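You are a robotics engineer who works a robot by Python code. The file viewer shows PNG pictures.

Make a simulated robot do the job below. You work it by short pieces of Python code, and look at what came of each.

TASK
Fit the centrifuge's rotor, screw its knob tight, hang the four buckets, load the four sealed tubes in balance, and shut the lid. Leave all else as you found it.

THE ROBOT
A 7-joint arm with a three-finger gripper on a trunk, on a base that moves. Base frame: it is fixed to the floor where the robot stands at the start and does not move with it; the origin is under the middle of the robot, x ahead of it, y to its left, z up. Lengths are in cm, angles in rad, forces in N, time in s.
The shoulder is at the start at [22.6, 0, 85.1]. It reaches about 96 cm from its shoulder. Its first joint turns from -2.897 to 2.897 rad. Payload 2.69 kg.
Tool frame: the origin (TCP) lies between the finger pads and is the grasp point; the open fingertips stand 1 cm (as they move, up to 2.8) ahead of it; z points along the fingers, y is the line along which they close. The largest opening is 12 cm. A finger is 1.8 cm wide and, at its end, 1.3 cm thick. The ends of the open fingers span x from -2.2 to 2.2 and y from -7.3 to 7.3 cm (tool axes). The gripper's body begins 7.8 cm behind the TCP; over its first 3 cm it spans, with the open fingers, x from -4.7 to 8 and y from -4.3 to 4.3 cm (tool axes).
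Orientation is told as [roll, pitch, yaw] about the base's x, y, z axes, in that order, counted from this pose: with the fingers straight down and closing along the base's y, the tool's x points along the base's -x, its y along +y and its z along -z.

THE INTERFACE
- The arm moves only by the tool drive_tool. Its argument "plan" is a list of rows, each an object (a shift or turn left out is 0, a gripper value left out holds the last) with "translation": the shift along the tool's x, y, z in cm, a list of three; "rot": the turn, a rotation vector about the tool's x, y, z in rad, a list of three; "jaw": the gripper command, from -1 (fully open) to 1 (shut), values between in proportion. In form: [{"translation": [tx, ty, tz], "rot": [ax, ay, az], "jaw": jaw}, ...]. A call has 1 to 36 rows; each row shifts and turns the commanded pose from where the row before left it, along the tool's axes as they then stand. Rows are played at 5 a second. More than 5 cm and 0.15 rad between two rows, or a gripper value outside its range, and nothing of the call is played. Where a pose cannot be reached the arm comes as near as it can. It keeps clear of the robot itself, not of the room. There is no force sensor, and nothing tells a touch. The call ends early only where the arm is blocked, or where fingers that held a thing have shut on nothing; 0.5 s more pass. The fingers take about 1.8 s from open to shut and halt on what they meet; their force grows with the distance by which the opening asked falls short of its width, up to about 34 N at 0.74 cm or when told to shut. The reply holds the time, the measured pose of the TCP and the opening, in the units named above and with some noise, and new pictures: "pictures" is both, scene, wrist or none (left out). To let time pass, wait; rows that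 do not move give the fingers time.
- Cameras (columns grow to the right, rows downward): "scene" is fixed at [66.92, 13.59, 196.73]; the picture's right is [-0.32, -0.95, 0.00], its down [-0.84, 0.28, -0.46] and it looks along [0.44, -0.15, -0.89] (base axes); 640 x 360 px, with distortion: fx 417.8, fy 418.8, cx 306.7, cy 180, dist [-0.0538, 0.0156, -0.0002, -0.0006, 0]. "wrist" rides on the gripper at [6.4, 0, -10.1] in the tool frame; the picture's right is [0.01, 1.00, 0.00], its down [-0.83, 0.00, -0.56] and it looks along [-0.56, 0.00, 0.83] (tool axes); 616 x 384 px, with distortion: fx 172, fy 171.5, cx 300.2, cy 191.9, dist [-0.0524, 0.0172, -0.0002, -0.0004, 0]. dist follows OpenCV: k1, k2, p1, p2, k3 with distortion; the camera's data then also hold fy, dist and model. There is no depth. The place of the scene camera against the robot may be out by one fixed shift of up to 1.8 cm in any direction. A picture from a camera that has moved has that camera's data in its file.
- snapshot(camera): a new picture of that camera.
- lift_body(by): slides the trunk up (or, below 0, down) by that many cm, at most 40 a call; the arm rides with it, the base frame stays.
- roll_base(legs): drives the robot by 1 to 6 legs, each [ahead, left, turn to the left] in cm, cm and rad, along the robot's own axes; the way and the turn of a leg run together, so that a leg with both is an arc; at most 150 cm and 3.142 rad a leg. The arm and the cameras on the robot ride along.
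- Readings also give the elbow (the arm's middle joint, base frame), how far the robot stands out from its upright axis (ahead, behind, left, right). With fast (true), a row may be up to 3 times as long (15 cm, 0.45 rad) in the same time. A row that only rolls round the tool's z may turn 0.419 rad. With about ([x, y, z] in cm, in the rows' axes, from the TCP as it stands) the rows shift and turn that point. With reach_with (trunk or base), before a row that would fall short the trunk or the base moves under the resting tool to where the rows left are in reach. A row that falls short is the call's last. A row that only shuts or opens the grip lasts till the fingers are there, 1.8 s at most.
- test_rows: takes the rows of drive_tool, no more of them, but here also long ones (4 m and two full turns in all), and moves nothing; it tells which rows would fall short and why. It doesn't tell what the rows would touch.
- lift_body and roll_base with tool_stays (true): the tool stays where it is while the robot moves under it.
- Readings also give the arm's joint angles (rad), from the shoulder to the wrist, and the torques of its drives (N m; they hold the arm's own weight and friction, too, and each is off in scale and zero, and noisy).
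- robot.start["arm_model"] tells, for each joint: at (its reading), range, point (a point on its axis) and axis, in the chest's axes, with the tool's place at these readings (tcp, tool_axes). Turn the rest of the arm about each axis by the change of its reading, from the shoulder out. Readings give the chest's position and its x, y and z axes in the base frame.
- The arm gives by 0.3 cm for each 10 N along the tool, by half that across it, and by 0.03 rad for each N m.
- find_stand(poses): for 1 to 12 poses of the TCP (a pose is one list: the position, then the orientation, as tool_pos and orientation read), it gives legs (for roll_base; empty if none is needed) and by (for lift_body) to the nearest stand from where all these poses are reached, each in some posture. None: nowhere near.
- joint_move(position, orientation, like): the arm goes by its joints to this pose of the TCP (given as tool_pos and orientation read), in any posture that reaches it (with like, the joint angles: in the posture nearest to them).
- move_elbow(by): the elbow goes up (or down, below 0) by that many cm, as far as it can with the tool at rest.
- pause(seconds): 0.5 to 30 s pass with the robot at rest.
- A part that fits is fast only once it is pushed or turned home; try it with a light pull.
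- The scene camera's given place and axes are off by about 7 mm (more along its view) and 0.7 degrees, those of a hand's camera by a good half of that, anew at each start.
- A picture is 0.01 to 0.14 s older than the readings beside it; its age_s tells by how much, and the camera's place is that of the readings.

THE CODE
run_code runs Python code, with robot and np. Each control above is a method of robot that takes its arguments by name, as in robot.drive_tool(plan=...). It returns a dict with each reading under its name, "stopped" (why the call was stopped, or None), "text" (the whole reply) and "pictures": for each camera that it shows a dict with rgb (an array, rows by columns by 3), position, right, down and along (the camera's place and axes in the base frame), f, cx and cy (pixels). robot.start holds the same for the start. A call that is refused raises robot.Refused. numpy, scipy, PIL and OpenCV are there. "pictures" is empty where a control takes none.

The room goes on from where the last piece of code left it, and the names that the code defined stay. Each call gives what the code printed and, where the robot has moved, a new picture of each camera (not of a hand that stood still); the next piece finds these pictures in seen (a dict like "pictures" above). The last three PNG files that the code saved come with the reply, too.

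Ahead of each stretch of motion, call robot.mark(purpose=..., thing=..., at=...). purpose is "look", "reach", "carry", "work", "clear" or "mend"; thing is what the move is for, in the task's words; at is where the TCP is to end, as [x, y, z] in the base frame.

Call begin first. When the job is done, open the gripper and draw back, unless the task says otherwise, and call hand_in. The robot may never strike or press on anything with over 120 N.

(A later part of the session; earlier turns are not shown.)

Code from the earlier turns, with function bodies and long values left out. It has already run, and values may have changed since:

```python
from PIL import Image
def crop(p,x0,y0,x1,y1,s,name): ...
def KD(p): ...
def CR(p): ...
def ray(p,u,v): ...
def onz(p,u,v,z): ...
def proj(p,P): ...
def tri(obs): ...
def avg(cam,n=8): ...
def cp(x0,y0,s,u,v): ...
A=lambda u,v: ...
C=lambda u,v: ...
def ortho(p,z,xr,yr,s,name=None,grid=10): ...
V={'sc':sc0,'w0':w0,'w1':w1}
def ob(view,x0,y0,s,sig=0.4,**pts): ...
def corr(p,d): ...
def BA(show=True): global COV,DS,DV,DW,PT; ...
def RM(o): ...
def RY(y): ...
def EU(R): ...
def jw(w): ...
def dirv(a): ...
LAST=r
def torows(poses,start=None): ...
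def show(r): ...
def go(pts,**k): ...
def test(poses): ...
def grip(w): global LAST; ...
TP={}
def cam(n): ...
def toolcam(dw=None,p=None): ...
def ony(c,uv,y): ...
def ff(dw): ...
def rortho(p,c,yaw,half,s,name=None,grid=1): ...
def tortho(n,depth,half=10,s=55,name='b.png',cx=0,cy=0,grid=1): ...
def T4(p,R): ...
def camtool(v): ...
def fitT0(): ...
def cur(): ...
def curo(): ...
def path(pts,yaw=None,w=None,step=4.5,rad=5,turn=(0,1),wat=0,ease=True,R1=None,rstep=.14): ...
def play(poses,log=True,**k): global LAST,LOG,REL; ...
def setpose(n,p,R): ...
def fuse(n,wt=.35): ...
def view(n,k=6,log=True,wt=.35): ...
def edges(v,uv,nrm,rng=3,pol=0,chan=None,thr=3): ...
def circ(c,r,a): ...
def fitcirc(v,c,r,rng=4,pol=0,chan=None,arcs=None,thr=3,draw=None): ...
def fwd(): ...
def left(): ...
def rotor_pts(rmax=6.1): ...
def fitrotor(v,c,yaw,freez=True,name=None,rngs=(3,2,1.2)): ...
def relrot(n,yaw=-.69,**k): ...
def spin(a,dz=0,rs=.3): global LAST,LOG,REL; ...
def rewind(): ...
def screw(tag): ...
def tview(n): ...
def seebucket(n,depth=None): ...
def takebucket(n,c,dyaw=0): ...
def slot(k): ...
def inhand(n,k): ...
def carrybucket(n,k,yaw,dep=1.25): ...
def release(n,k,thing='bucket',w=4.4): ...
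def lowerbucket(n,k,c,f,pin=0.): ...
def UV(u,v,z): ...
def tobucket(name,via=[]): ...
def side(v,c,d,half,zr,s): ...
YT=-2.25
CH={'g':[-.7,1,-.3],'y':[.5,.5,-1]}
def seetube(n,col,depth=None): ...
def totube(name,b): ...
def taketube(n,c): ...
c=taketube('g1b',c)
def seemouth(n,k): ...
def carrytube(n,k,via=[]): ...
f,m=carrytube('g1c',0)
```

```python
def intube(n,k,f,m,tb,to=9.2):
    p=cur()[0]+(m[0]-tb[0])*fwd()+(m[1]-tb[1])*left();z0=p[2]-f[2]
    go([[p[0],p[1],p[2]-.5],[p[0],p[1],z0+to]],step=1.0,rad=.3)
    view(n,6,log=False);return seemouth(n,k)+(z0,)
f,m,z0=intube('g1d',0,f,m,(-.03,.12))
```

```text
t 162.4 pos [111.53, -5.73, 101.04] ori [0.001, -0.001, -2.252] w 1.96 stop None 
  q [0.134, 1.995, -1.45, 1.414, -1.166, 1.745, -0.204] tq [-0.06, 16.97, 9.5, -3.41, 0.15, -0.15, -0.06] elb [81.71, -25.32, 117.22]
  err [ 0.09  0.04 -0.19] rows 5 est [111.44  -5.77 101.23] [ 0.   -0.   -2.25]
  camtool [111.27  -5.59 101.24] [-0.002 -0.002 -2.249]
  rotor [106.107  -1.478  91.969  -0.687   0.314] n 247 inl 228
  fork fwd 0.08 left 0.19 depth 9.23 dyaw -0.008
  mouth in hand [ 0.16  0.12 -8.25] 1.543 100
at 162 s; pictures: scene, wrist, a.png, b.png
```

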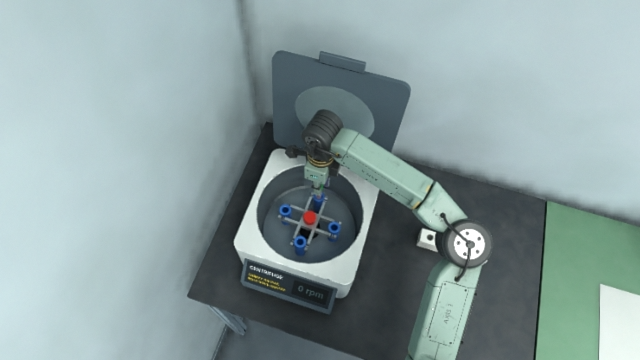

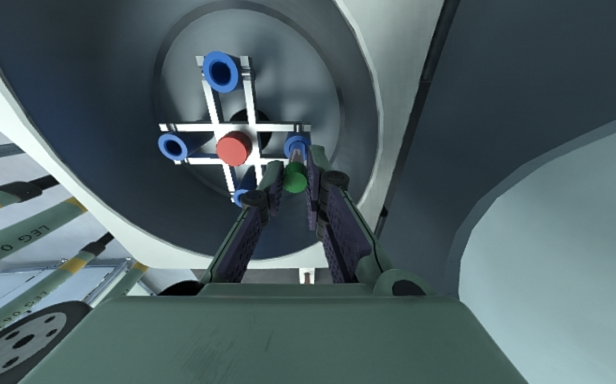

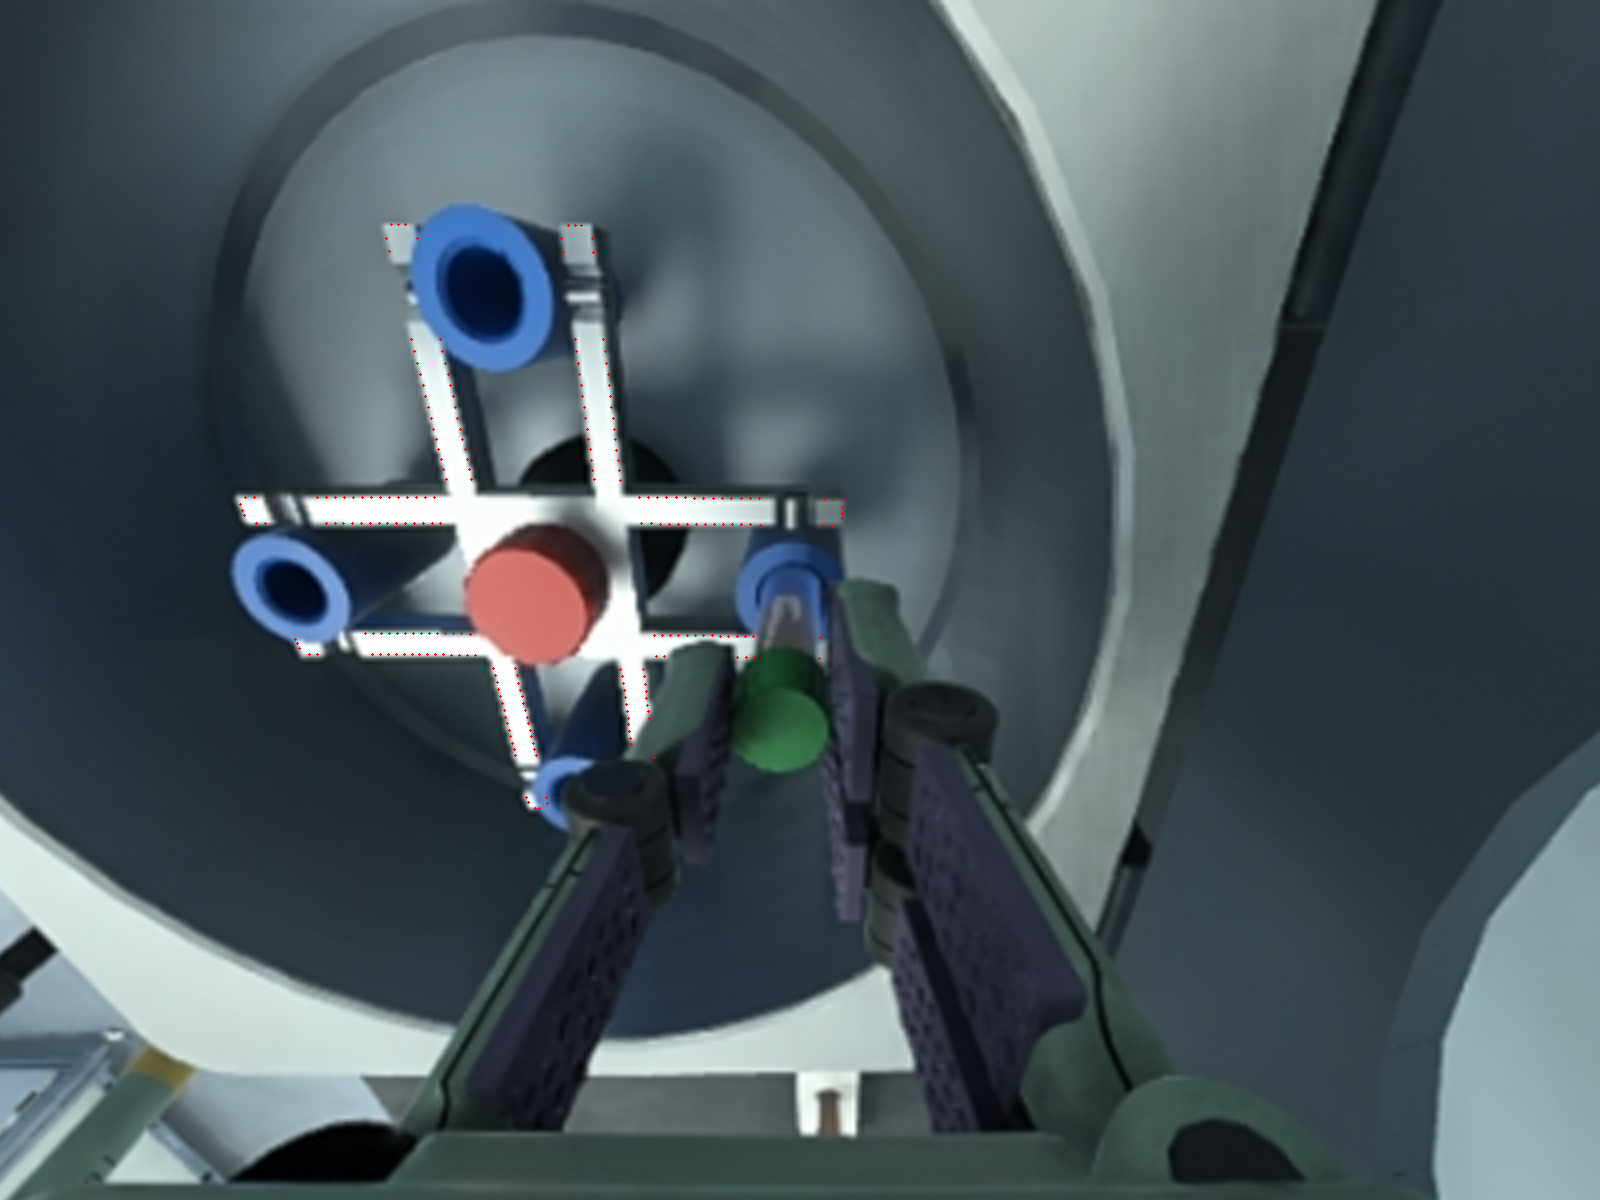

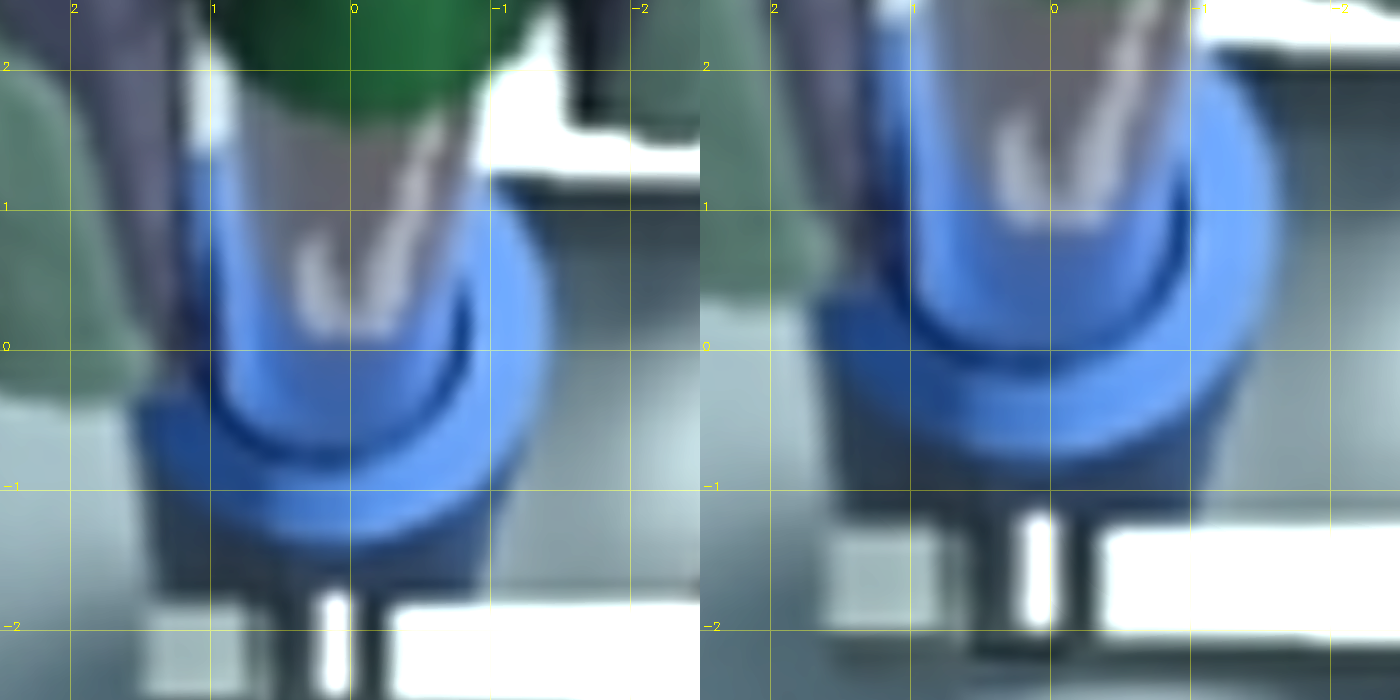

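```python
p=cur()[0]+.12*left()-.02*fwd()
go([[p[0],p[1],z0+5.6]],step=1.0)
view('g1e',6,log=False);f=inhand('g1e',0);seetube('g1e','g',1.13);
```

```text
t 163.7 pos [111.36, -5.82, 97.52] ori [-0.001, 0.001, -2.252] w 1.96 stop None 
  q [0.152, 1.95, -1.482, 1.471, -1.199, 1.691, -0.185] tq [0.06, 16.89, 9.49, -2.7, 0.02, -0.14, -0.07] elb [82.15, -26.14, 115.56]
  err [-0.19  0.01 -0.11] rows 4 est [111.55  -5.83  97.63] [-0.   -0.   -2.25]
  camtool [111.37  -5.71  97.53] [-0.001  0.001 -2.251]
  rotor [106.121  -1.385  91.963  -0.689   0.337] n 219 inl 198
  fork fwd -0.00 left 0.05 depth 5.63 dyaw -0.009
  cap in hand [ 0.18 -0.01 -1.13] 0.945 113
at 164 s; pictures: scene, wrist, a.png, b.png
```

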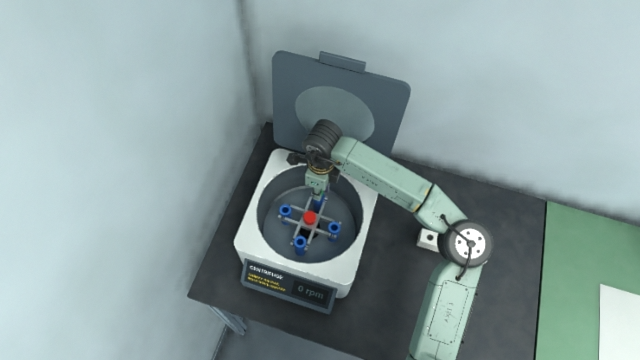

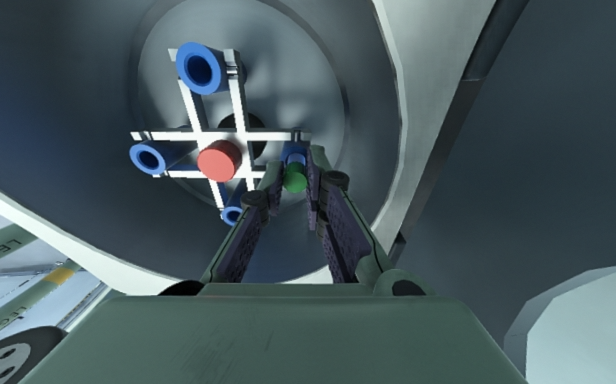

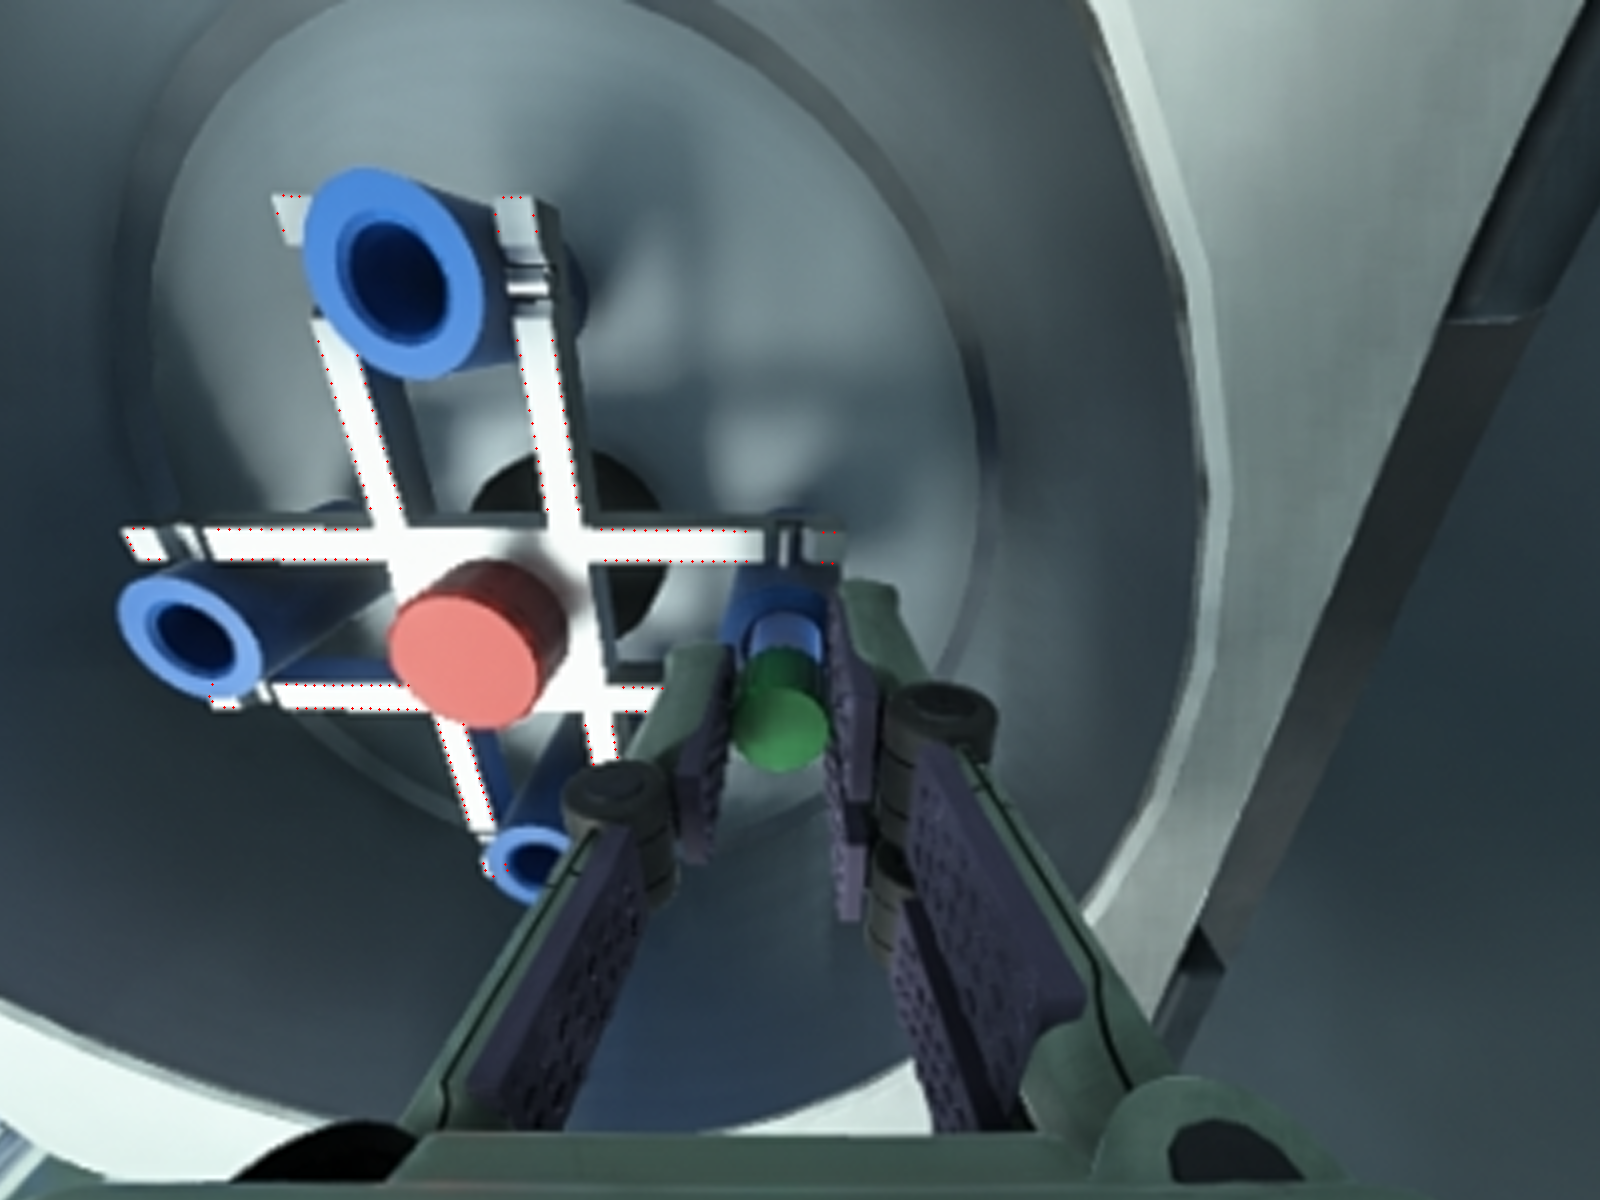

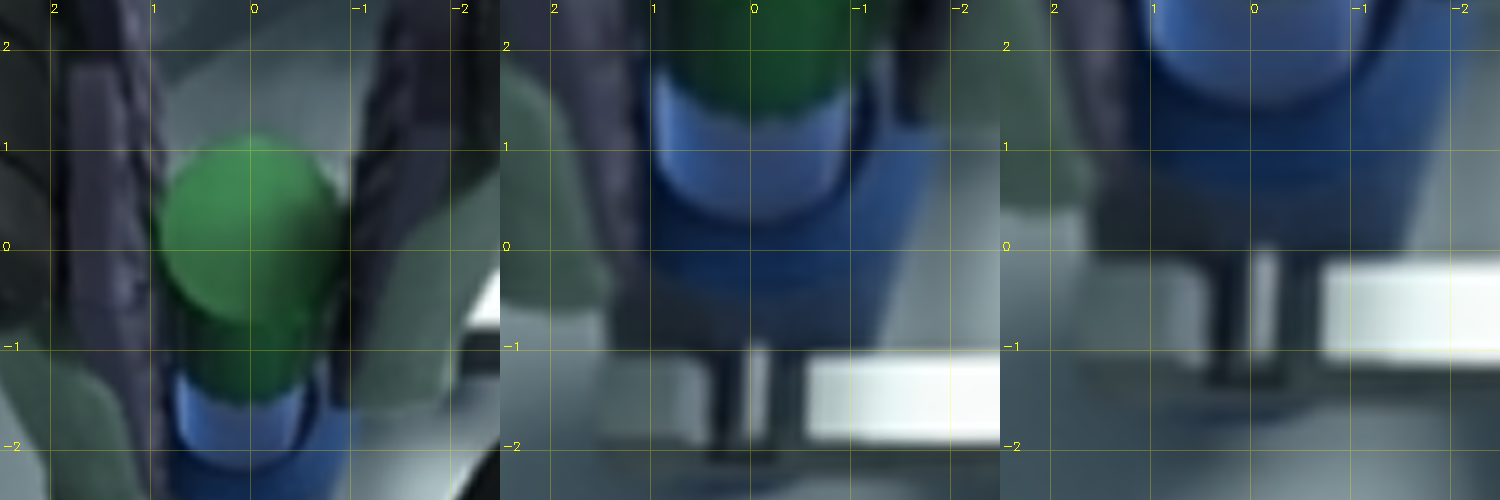

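```python
p=cur()[0]-.04*fwd()
go([[p[0],p[1],z0+5.05]],step=.3)
view('g1f',6,log=False);f=inhand('g1f',0);seetube('g1f','g',1.13);
```

```text
t 164.7 pos [111.44, -5.76, 97.09] ori [-0.001, 0.001, -2.252] w 1.96 stop None 
  q [0.154, 1.944, -1.487, 1.478, -1.204, 1.684, -0.183] tq [-0.53, 16.49, 8.73, -2.9, 0.07, 0.01, 0.02] elb [82.25, -26.4, 115.25]
  err [-0.13  0.04  0.01] rows 2 est [111.57  -5.8   97.08] [-0.    0.   -2.25]
  camtool [111.42  -5.65  97.1 ] [-0.003 -0.    -2.25 ]
  rotor [106.157  -1.372  91.985  -0.688   0.325] n 216 inl 196
  fork fwd 0.01 left 0.07 depth 5.10 dyaw -0.008
  cap in hand [ 0.17 -0.01 -1.13] 0.947 115
at 165 s; pictures: scene, wrist, a.png, b.png
```

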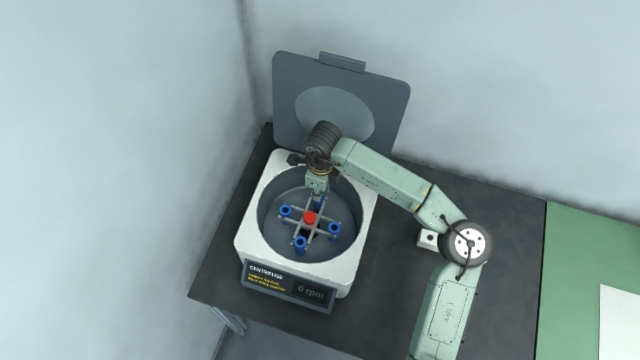

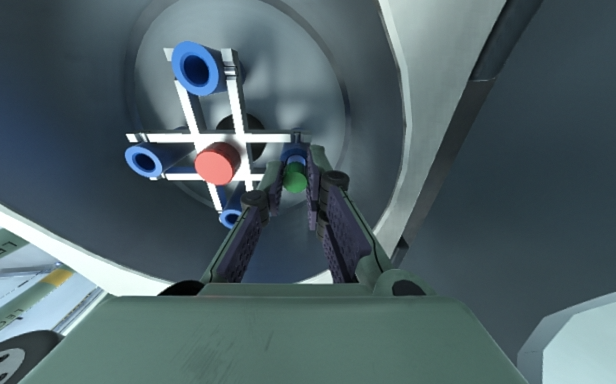

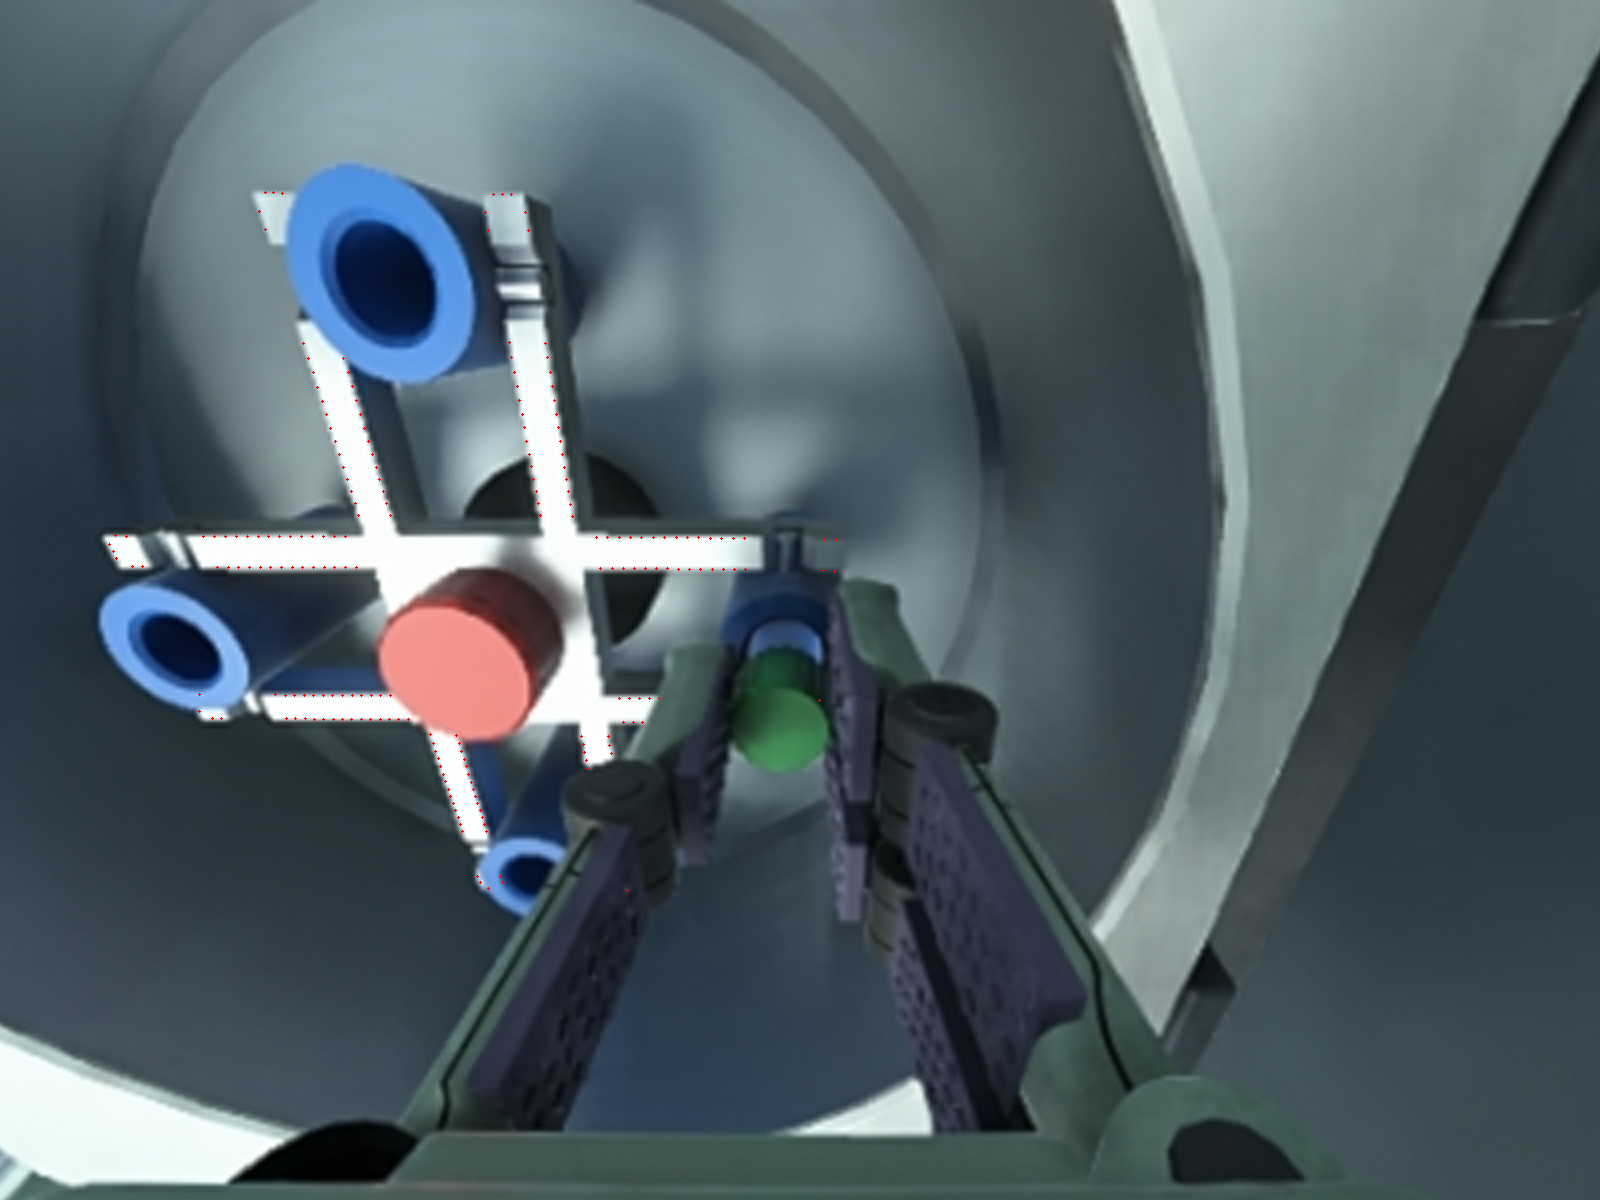

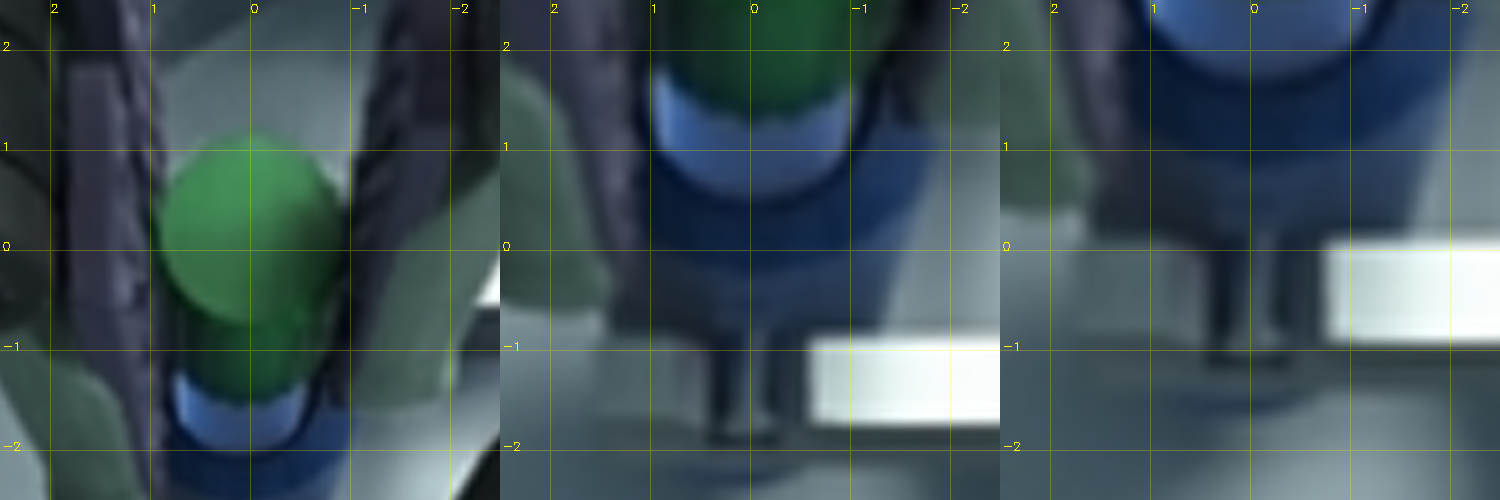

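```python
release('g1g',0,'tube',3.4);seetube('g1g','g',1.13)
c=totube('g2',[89.78,-36.12])
```

```text
t 165.5 pos [111.44, -5.76, 97.08] ori [-0.001, 0.001, -2.252] w 3.45 stop None 
  q [0.154, 1.944, -1.487, 1.478, -1.204, 1.684, -0.183] tq [-0.04, 17.46, 9.5, -2.86, 0.04, -0.05, -0.01] elb [82.25, -26.4, 115.25]
  camtool [111.42  -5.65  97.09] [-0.003 -0.001 -2.25 ]
  cap in hand [ 0.2   0.09 -1.13] 0.95 120
every row is in reach
t 168.7 pos [89.83, -36.07, 95.93] ori [-0.001, 0.001, -2.252] w 3.86 stop None 
  q [1.077, 1.834, -1.309, 1.855, -1.239, 1.738, -0.702] tq [-0.22, 14.18, 9.96, -2.85, 0.04, -0.14, 0.03] elb [54.48, -39.38, 112.66]
  err [ 0.05  0.05 -0.07] rows 14 est [ 89.78 -36.12  96.  ] [-0.    0.   -2.25]
  camtool [ 89.65 -36.08  95.81] [-0.001  0.001 -2.252]
  cap in hand [ 0.27  0.19 -3.55] 0.92 116
at 169 s; pictures: scene, wrist, c.png, b.png
```

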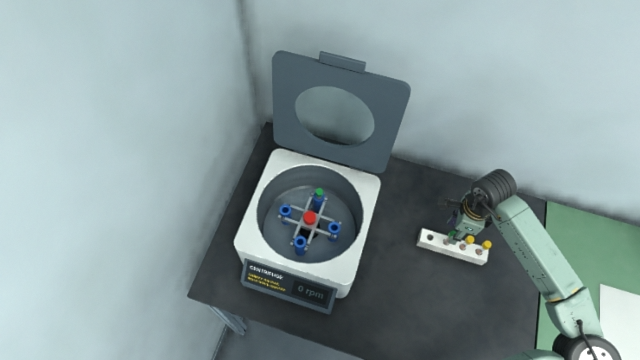

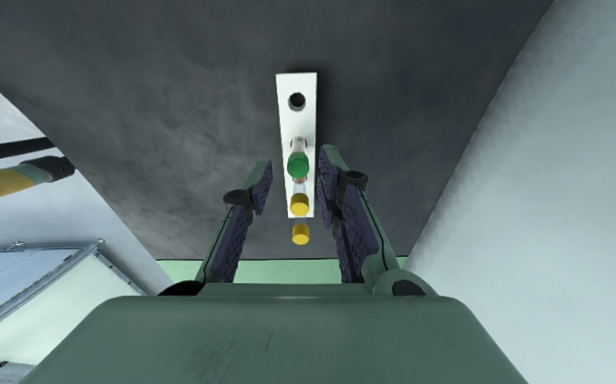

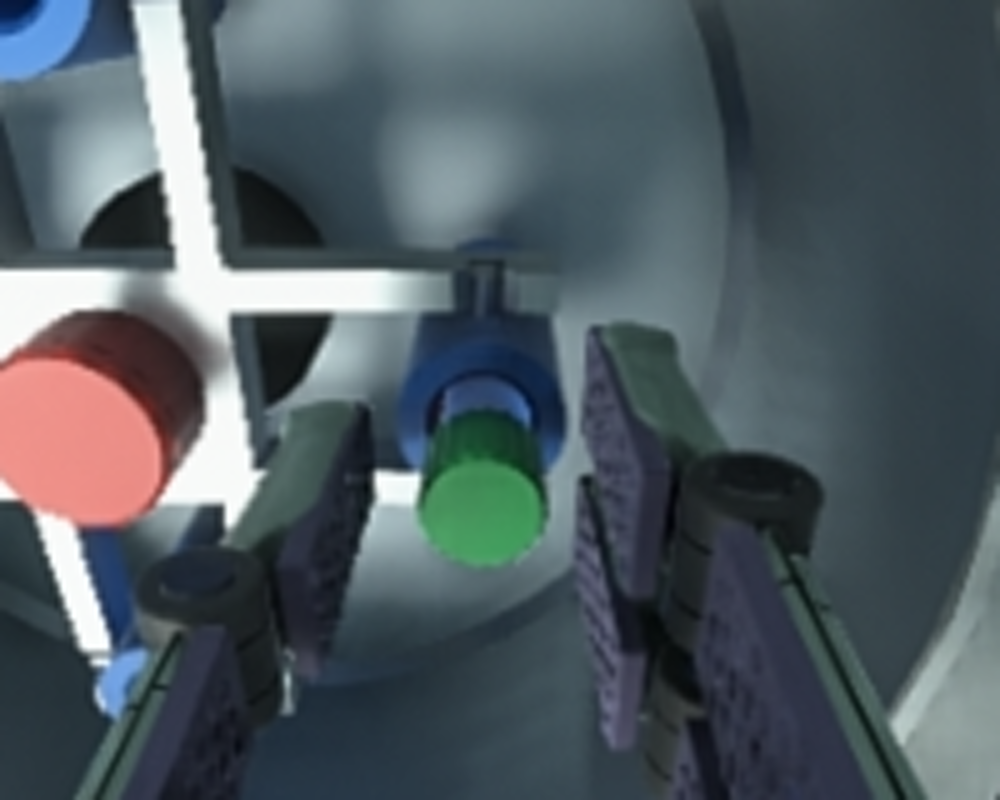

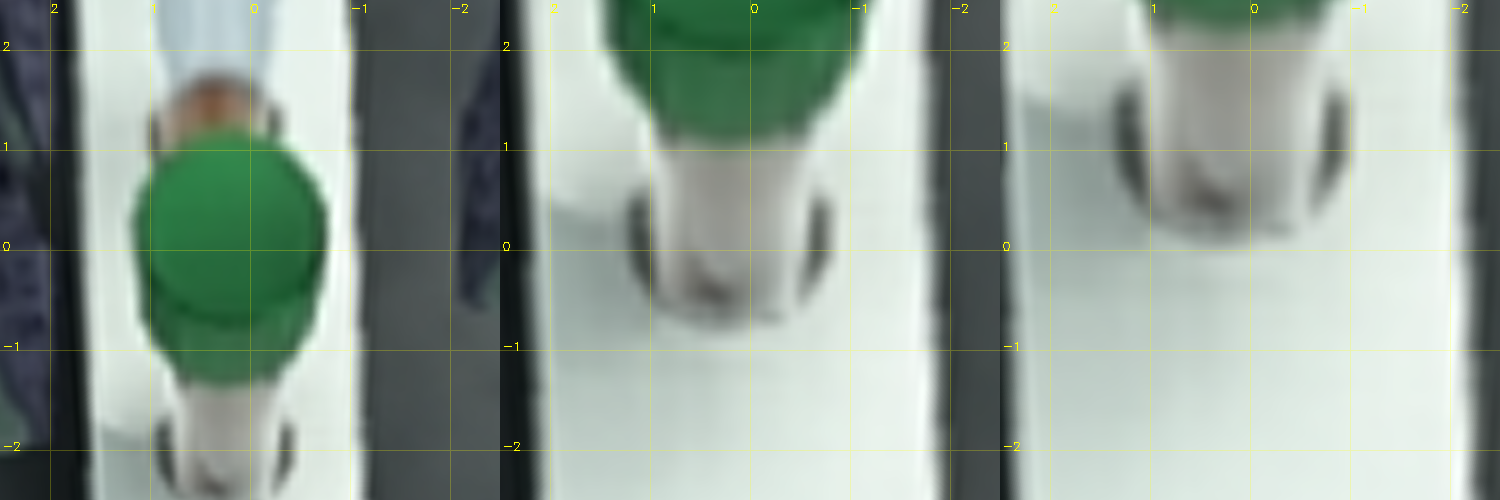

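```python
c=taketube('g2b',c)
assert 1.8<LAST['gripper_width']<2.1
f,m=carrytube('g2c',2)
```

```text
t 169.7 pos [89.67, -36.37, 93.54] ori [-0.001, 0.001, -2.252] w 3.06 stop None 
  q [1.087, 1.803, -1.346, 1.88, -1.276, 1.71, -0.705] tq [-0.06, 14.28, 9.67, -2.82, 0.01, -0.09, -0.08] elb [54.26, -39.47, 111.09]
  err [-0.12  0.03  0.04] rows 3 est [ 89.78 -36.4   93.5 ] [-0.    0.   -2.25]
t 170.8 pos [89.67, -36.38, 93.53] ori [-0.001, 0.001, -2.252] w 1.96 stop None 
  q [1.087, 1.803, -1.346, 1.878, -1.276, 1.71, -0.705] tq [-0.24, 14.52, 9.93, -2.17, 0.06, -0.06, 0.0] elb [54.26, -39.47, 111.09]
  camtool [ 89.48 -36.28  93.58] [-0.002  0.002 -2.25 ]
  cap in hand [-0.26  0.   -1.12] 0.945 110
every row is in reach
t 175.4 pos [100.79, 3.38, 105.24] ori [-0.001, 0.001, -2.252] w 1.96 stop None 
  q [0.145, 2.011, -1.222, 1.726, -1.066, 1.813, 0.178] tq [0.35, 13.58, 9.19, -3.44, 0.15, -0.01, 0.05] elb [81.46, -25.3, 118.47]
  err [0.04 0.25 0.04] rows 21 est [100.75   3.13 105.2 ] [-0.    0.   -2.25]
  camtool [100.58   3.58 105.08] [-0.003  0.003 -2.25 ]
  rotor [106.153  -1.488  91.89   -0.687   0.154] n 228 inl 222
  fork fwd 0.24 left 0.21 depth 13.29 dyaw -0.007
  mouth in hand [  0.24   0.13 -12.31] 1.568 134
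at 175 s; pictures: scene, wrist, a.png, b.png
```

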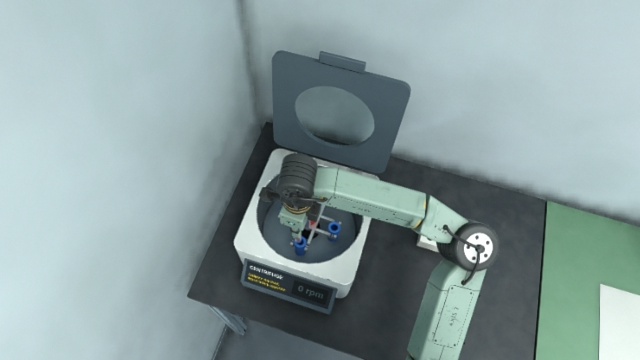

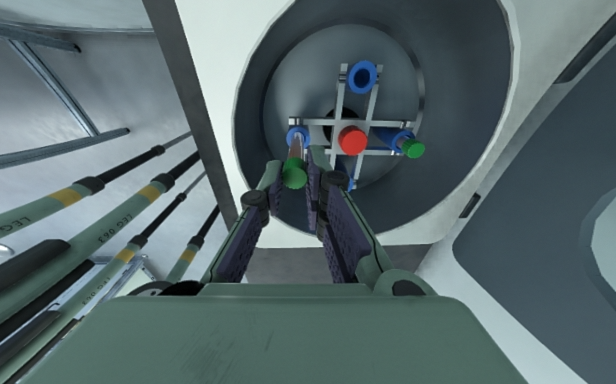

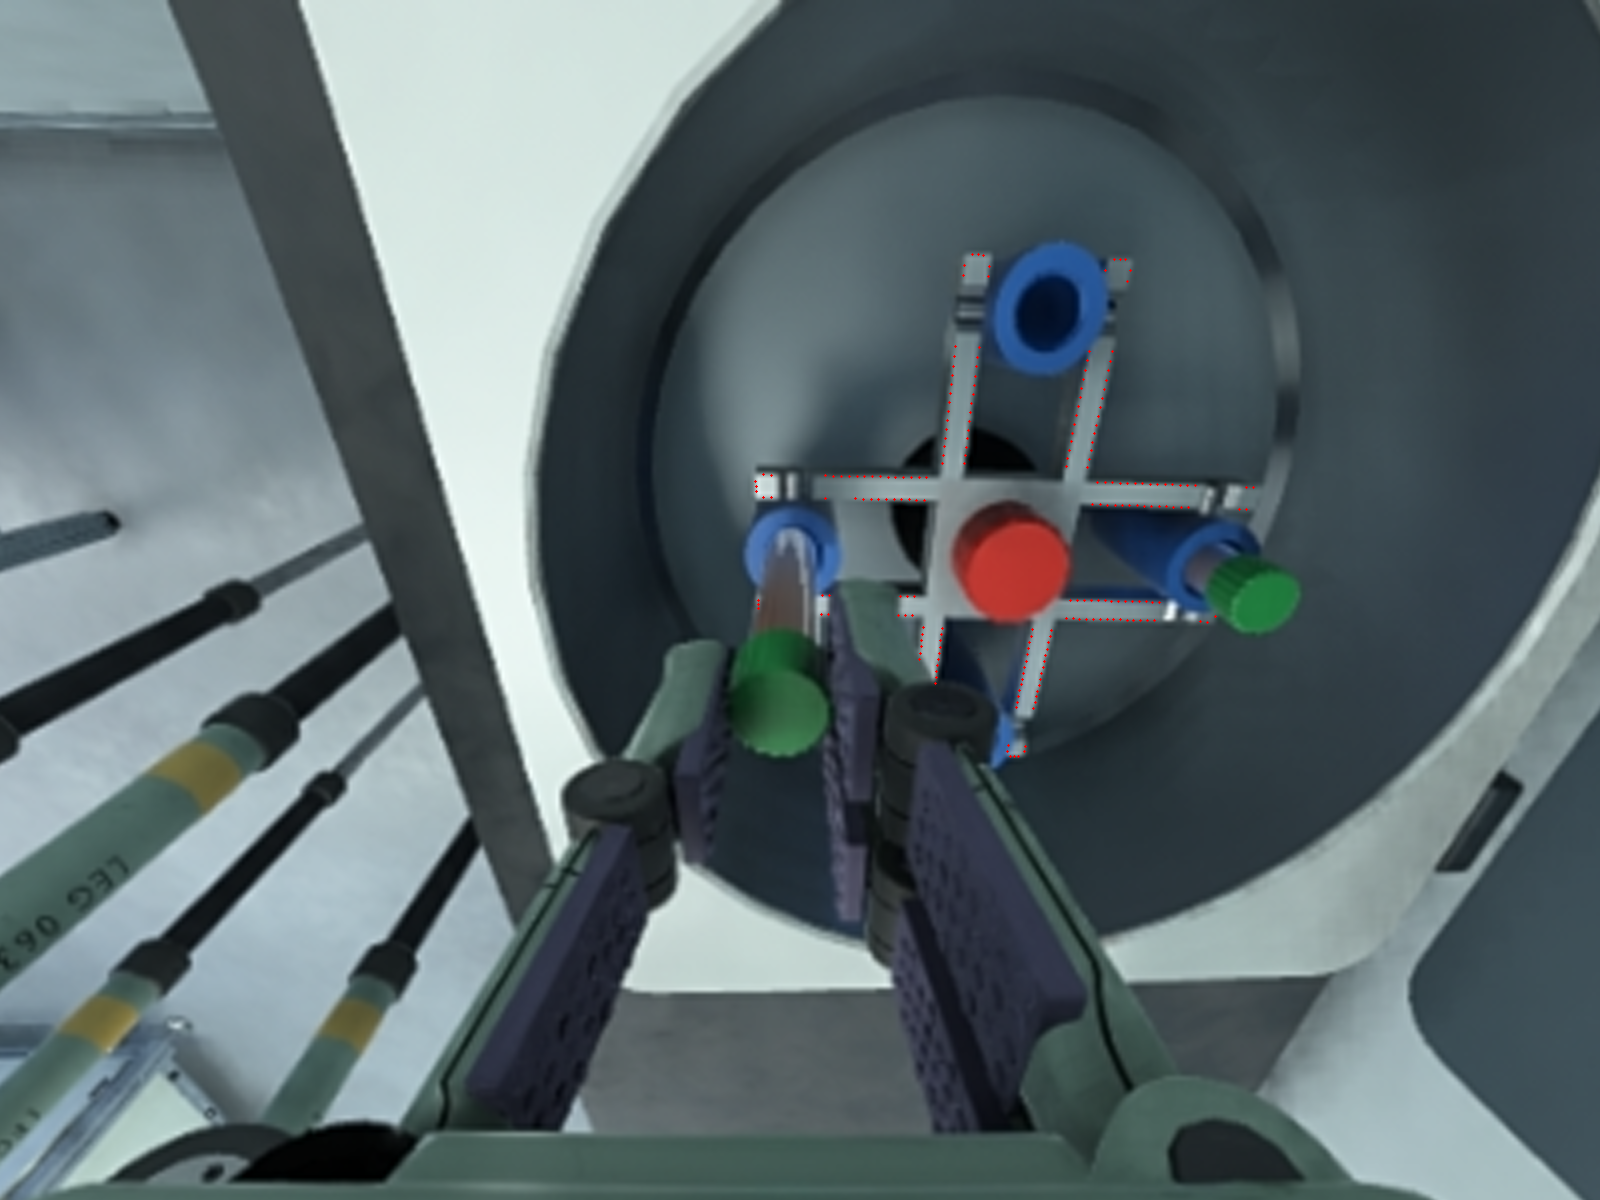

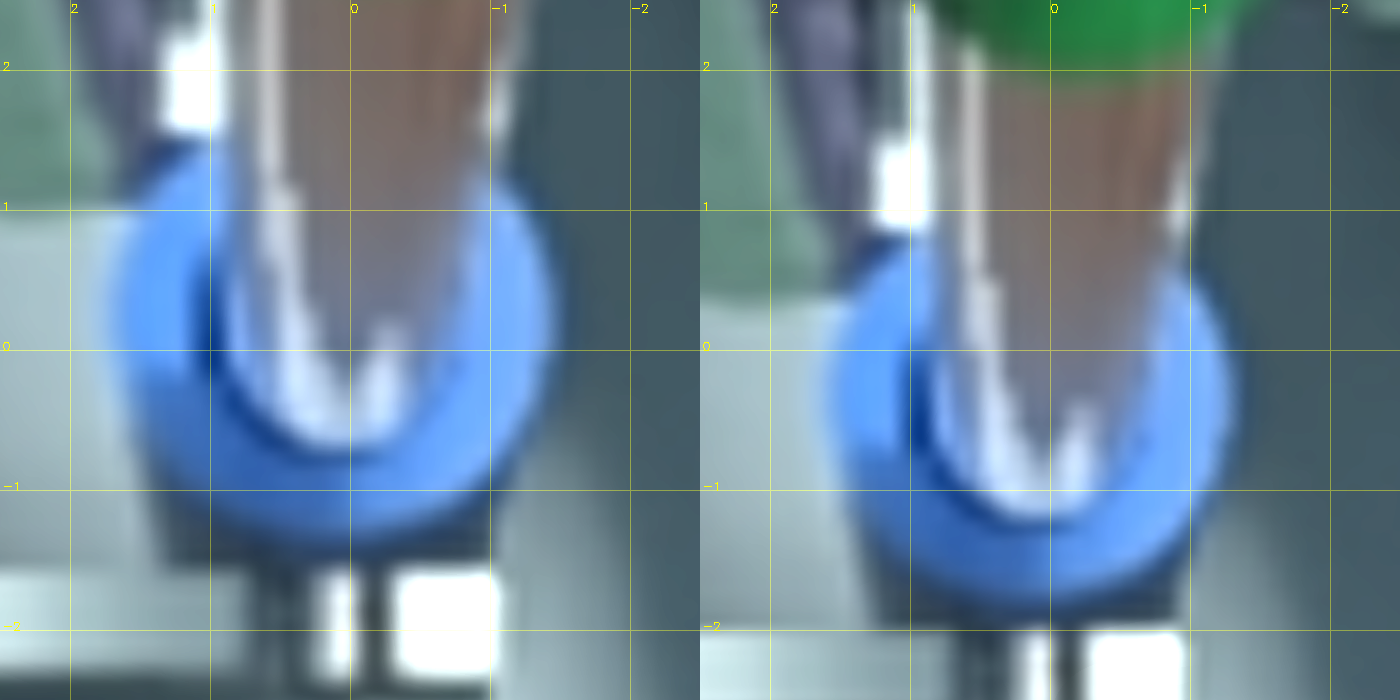

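```python
f,m,z0=intube('g2d',2,f,m,(-.28,.04))
seetube('g2d','g',1.12);seemouth('g2d',2);
```

```text
t 176.9 pos [100.42, 2.67, 101.11] ori [-0.002, 0.001, -2.252] w 1.96 stop None 
  q [0.18, 1.958, -1.264, 1.815, -1.112, 1.752, 0.194] tq [0.07, 13.45, 9.17, -3.75, 0.09, 0.03, 0.0] elb [81.1, -26.9, 116.51]
  err [-0.08  0.    0.01] rows 5 est [100.49   2.67 101.11] [-0.    0.   -2.25]
  camtool [100.38   2.79 101.01] [-0.004  0.003 -2.251]
  rotor [106.147  -1.438  91.943  -0.68    0.155] n 223 inl 209
  fork fwd -0.35 left 0.03 depth 9.15 dyaw 0.000
  mouth in hand [-0.26  0.   -8.17] 1.561 98
  cap in hand [-0.2  -0.03 -1.12] 0.963 111
  rotor [106.147  -1.438  91.943  -0.68    0.155] n 223 inl 209
  fork fwd -0.35 left 0.03 depth 9.15 dyaw 0.000
  mouth in hand [-0.26  0.   -8.17] 1.561 98
at 177 s; pictures: scene, wrist, a.png, b.png
```

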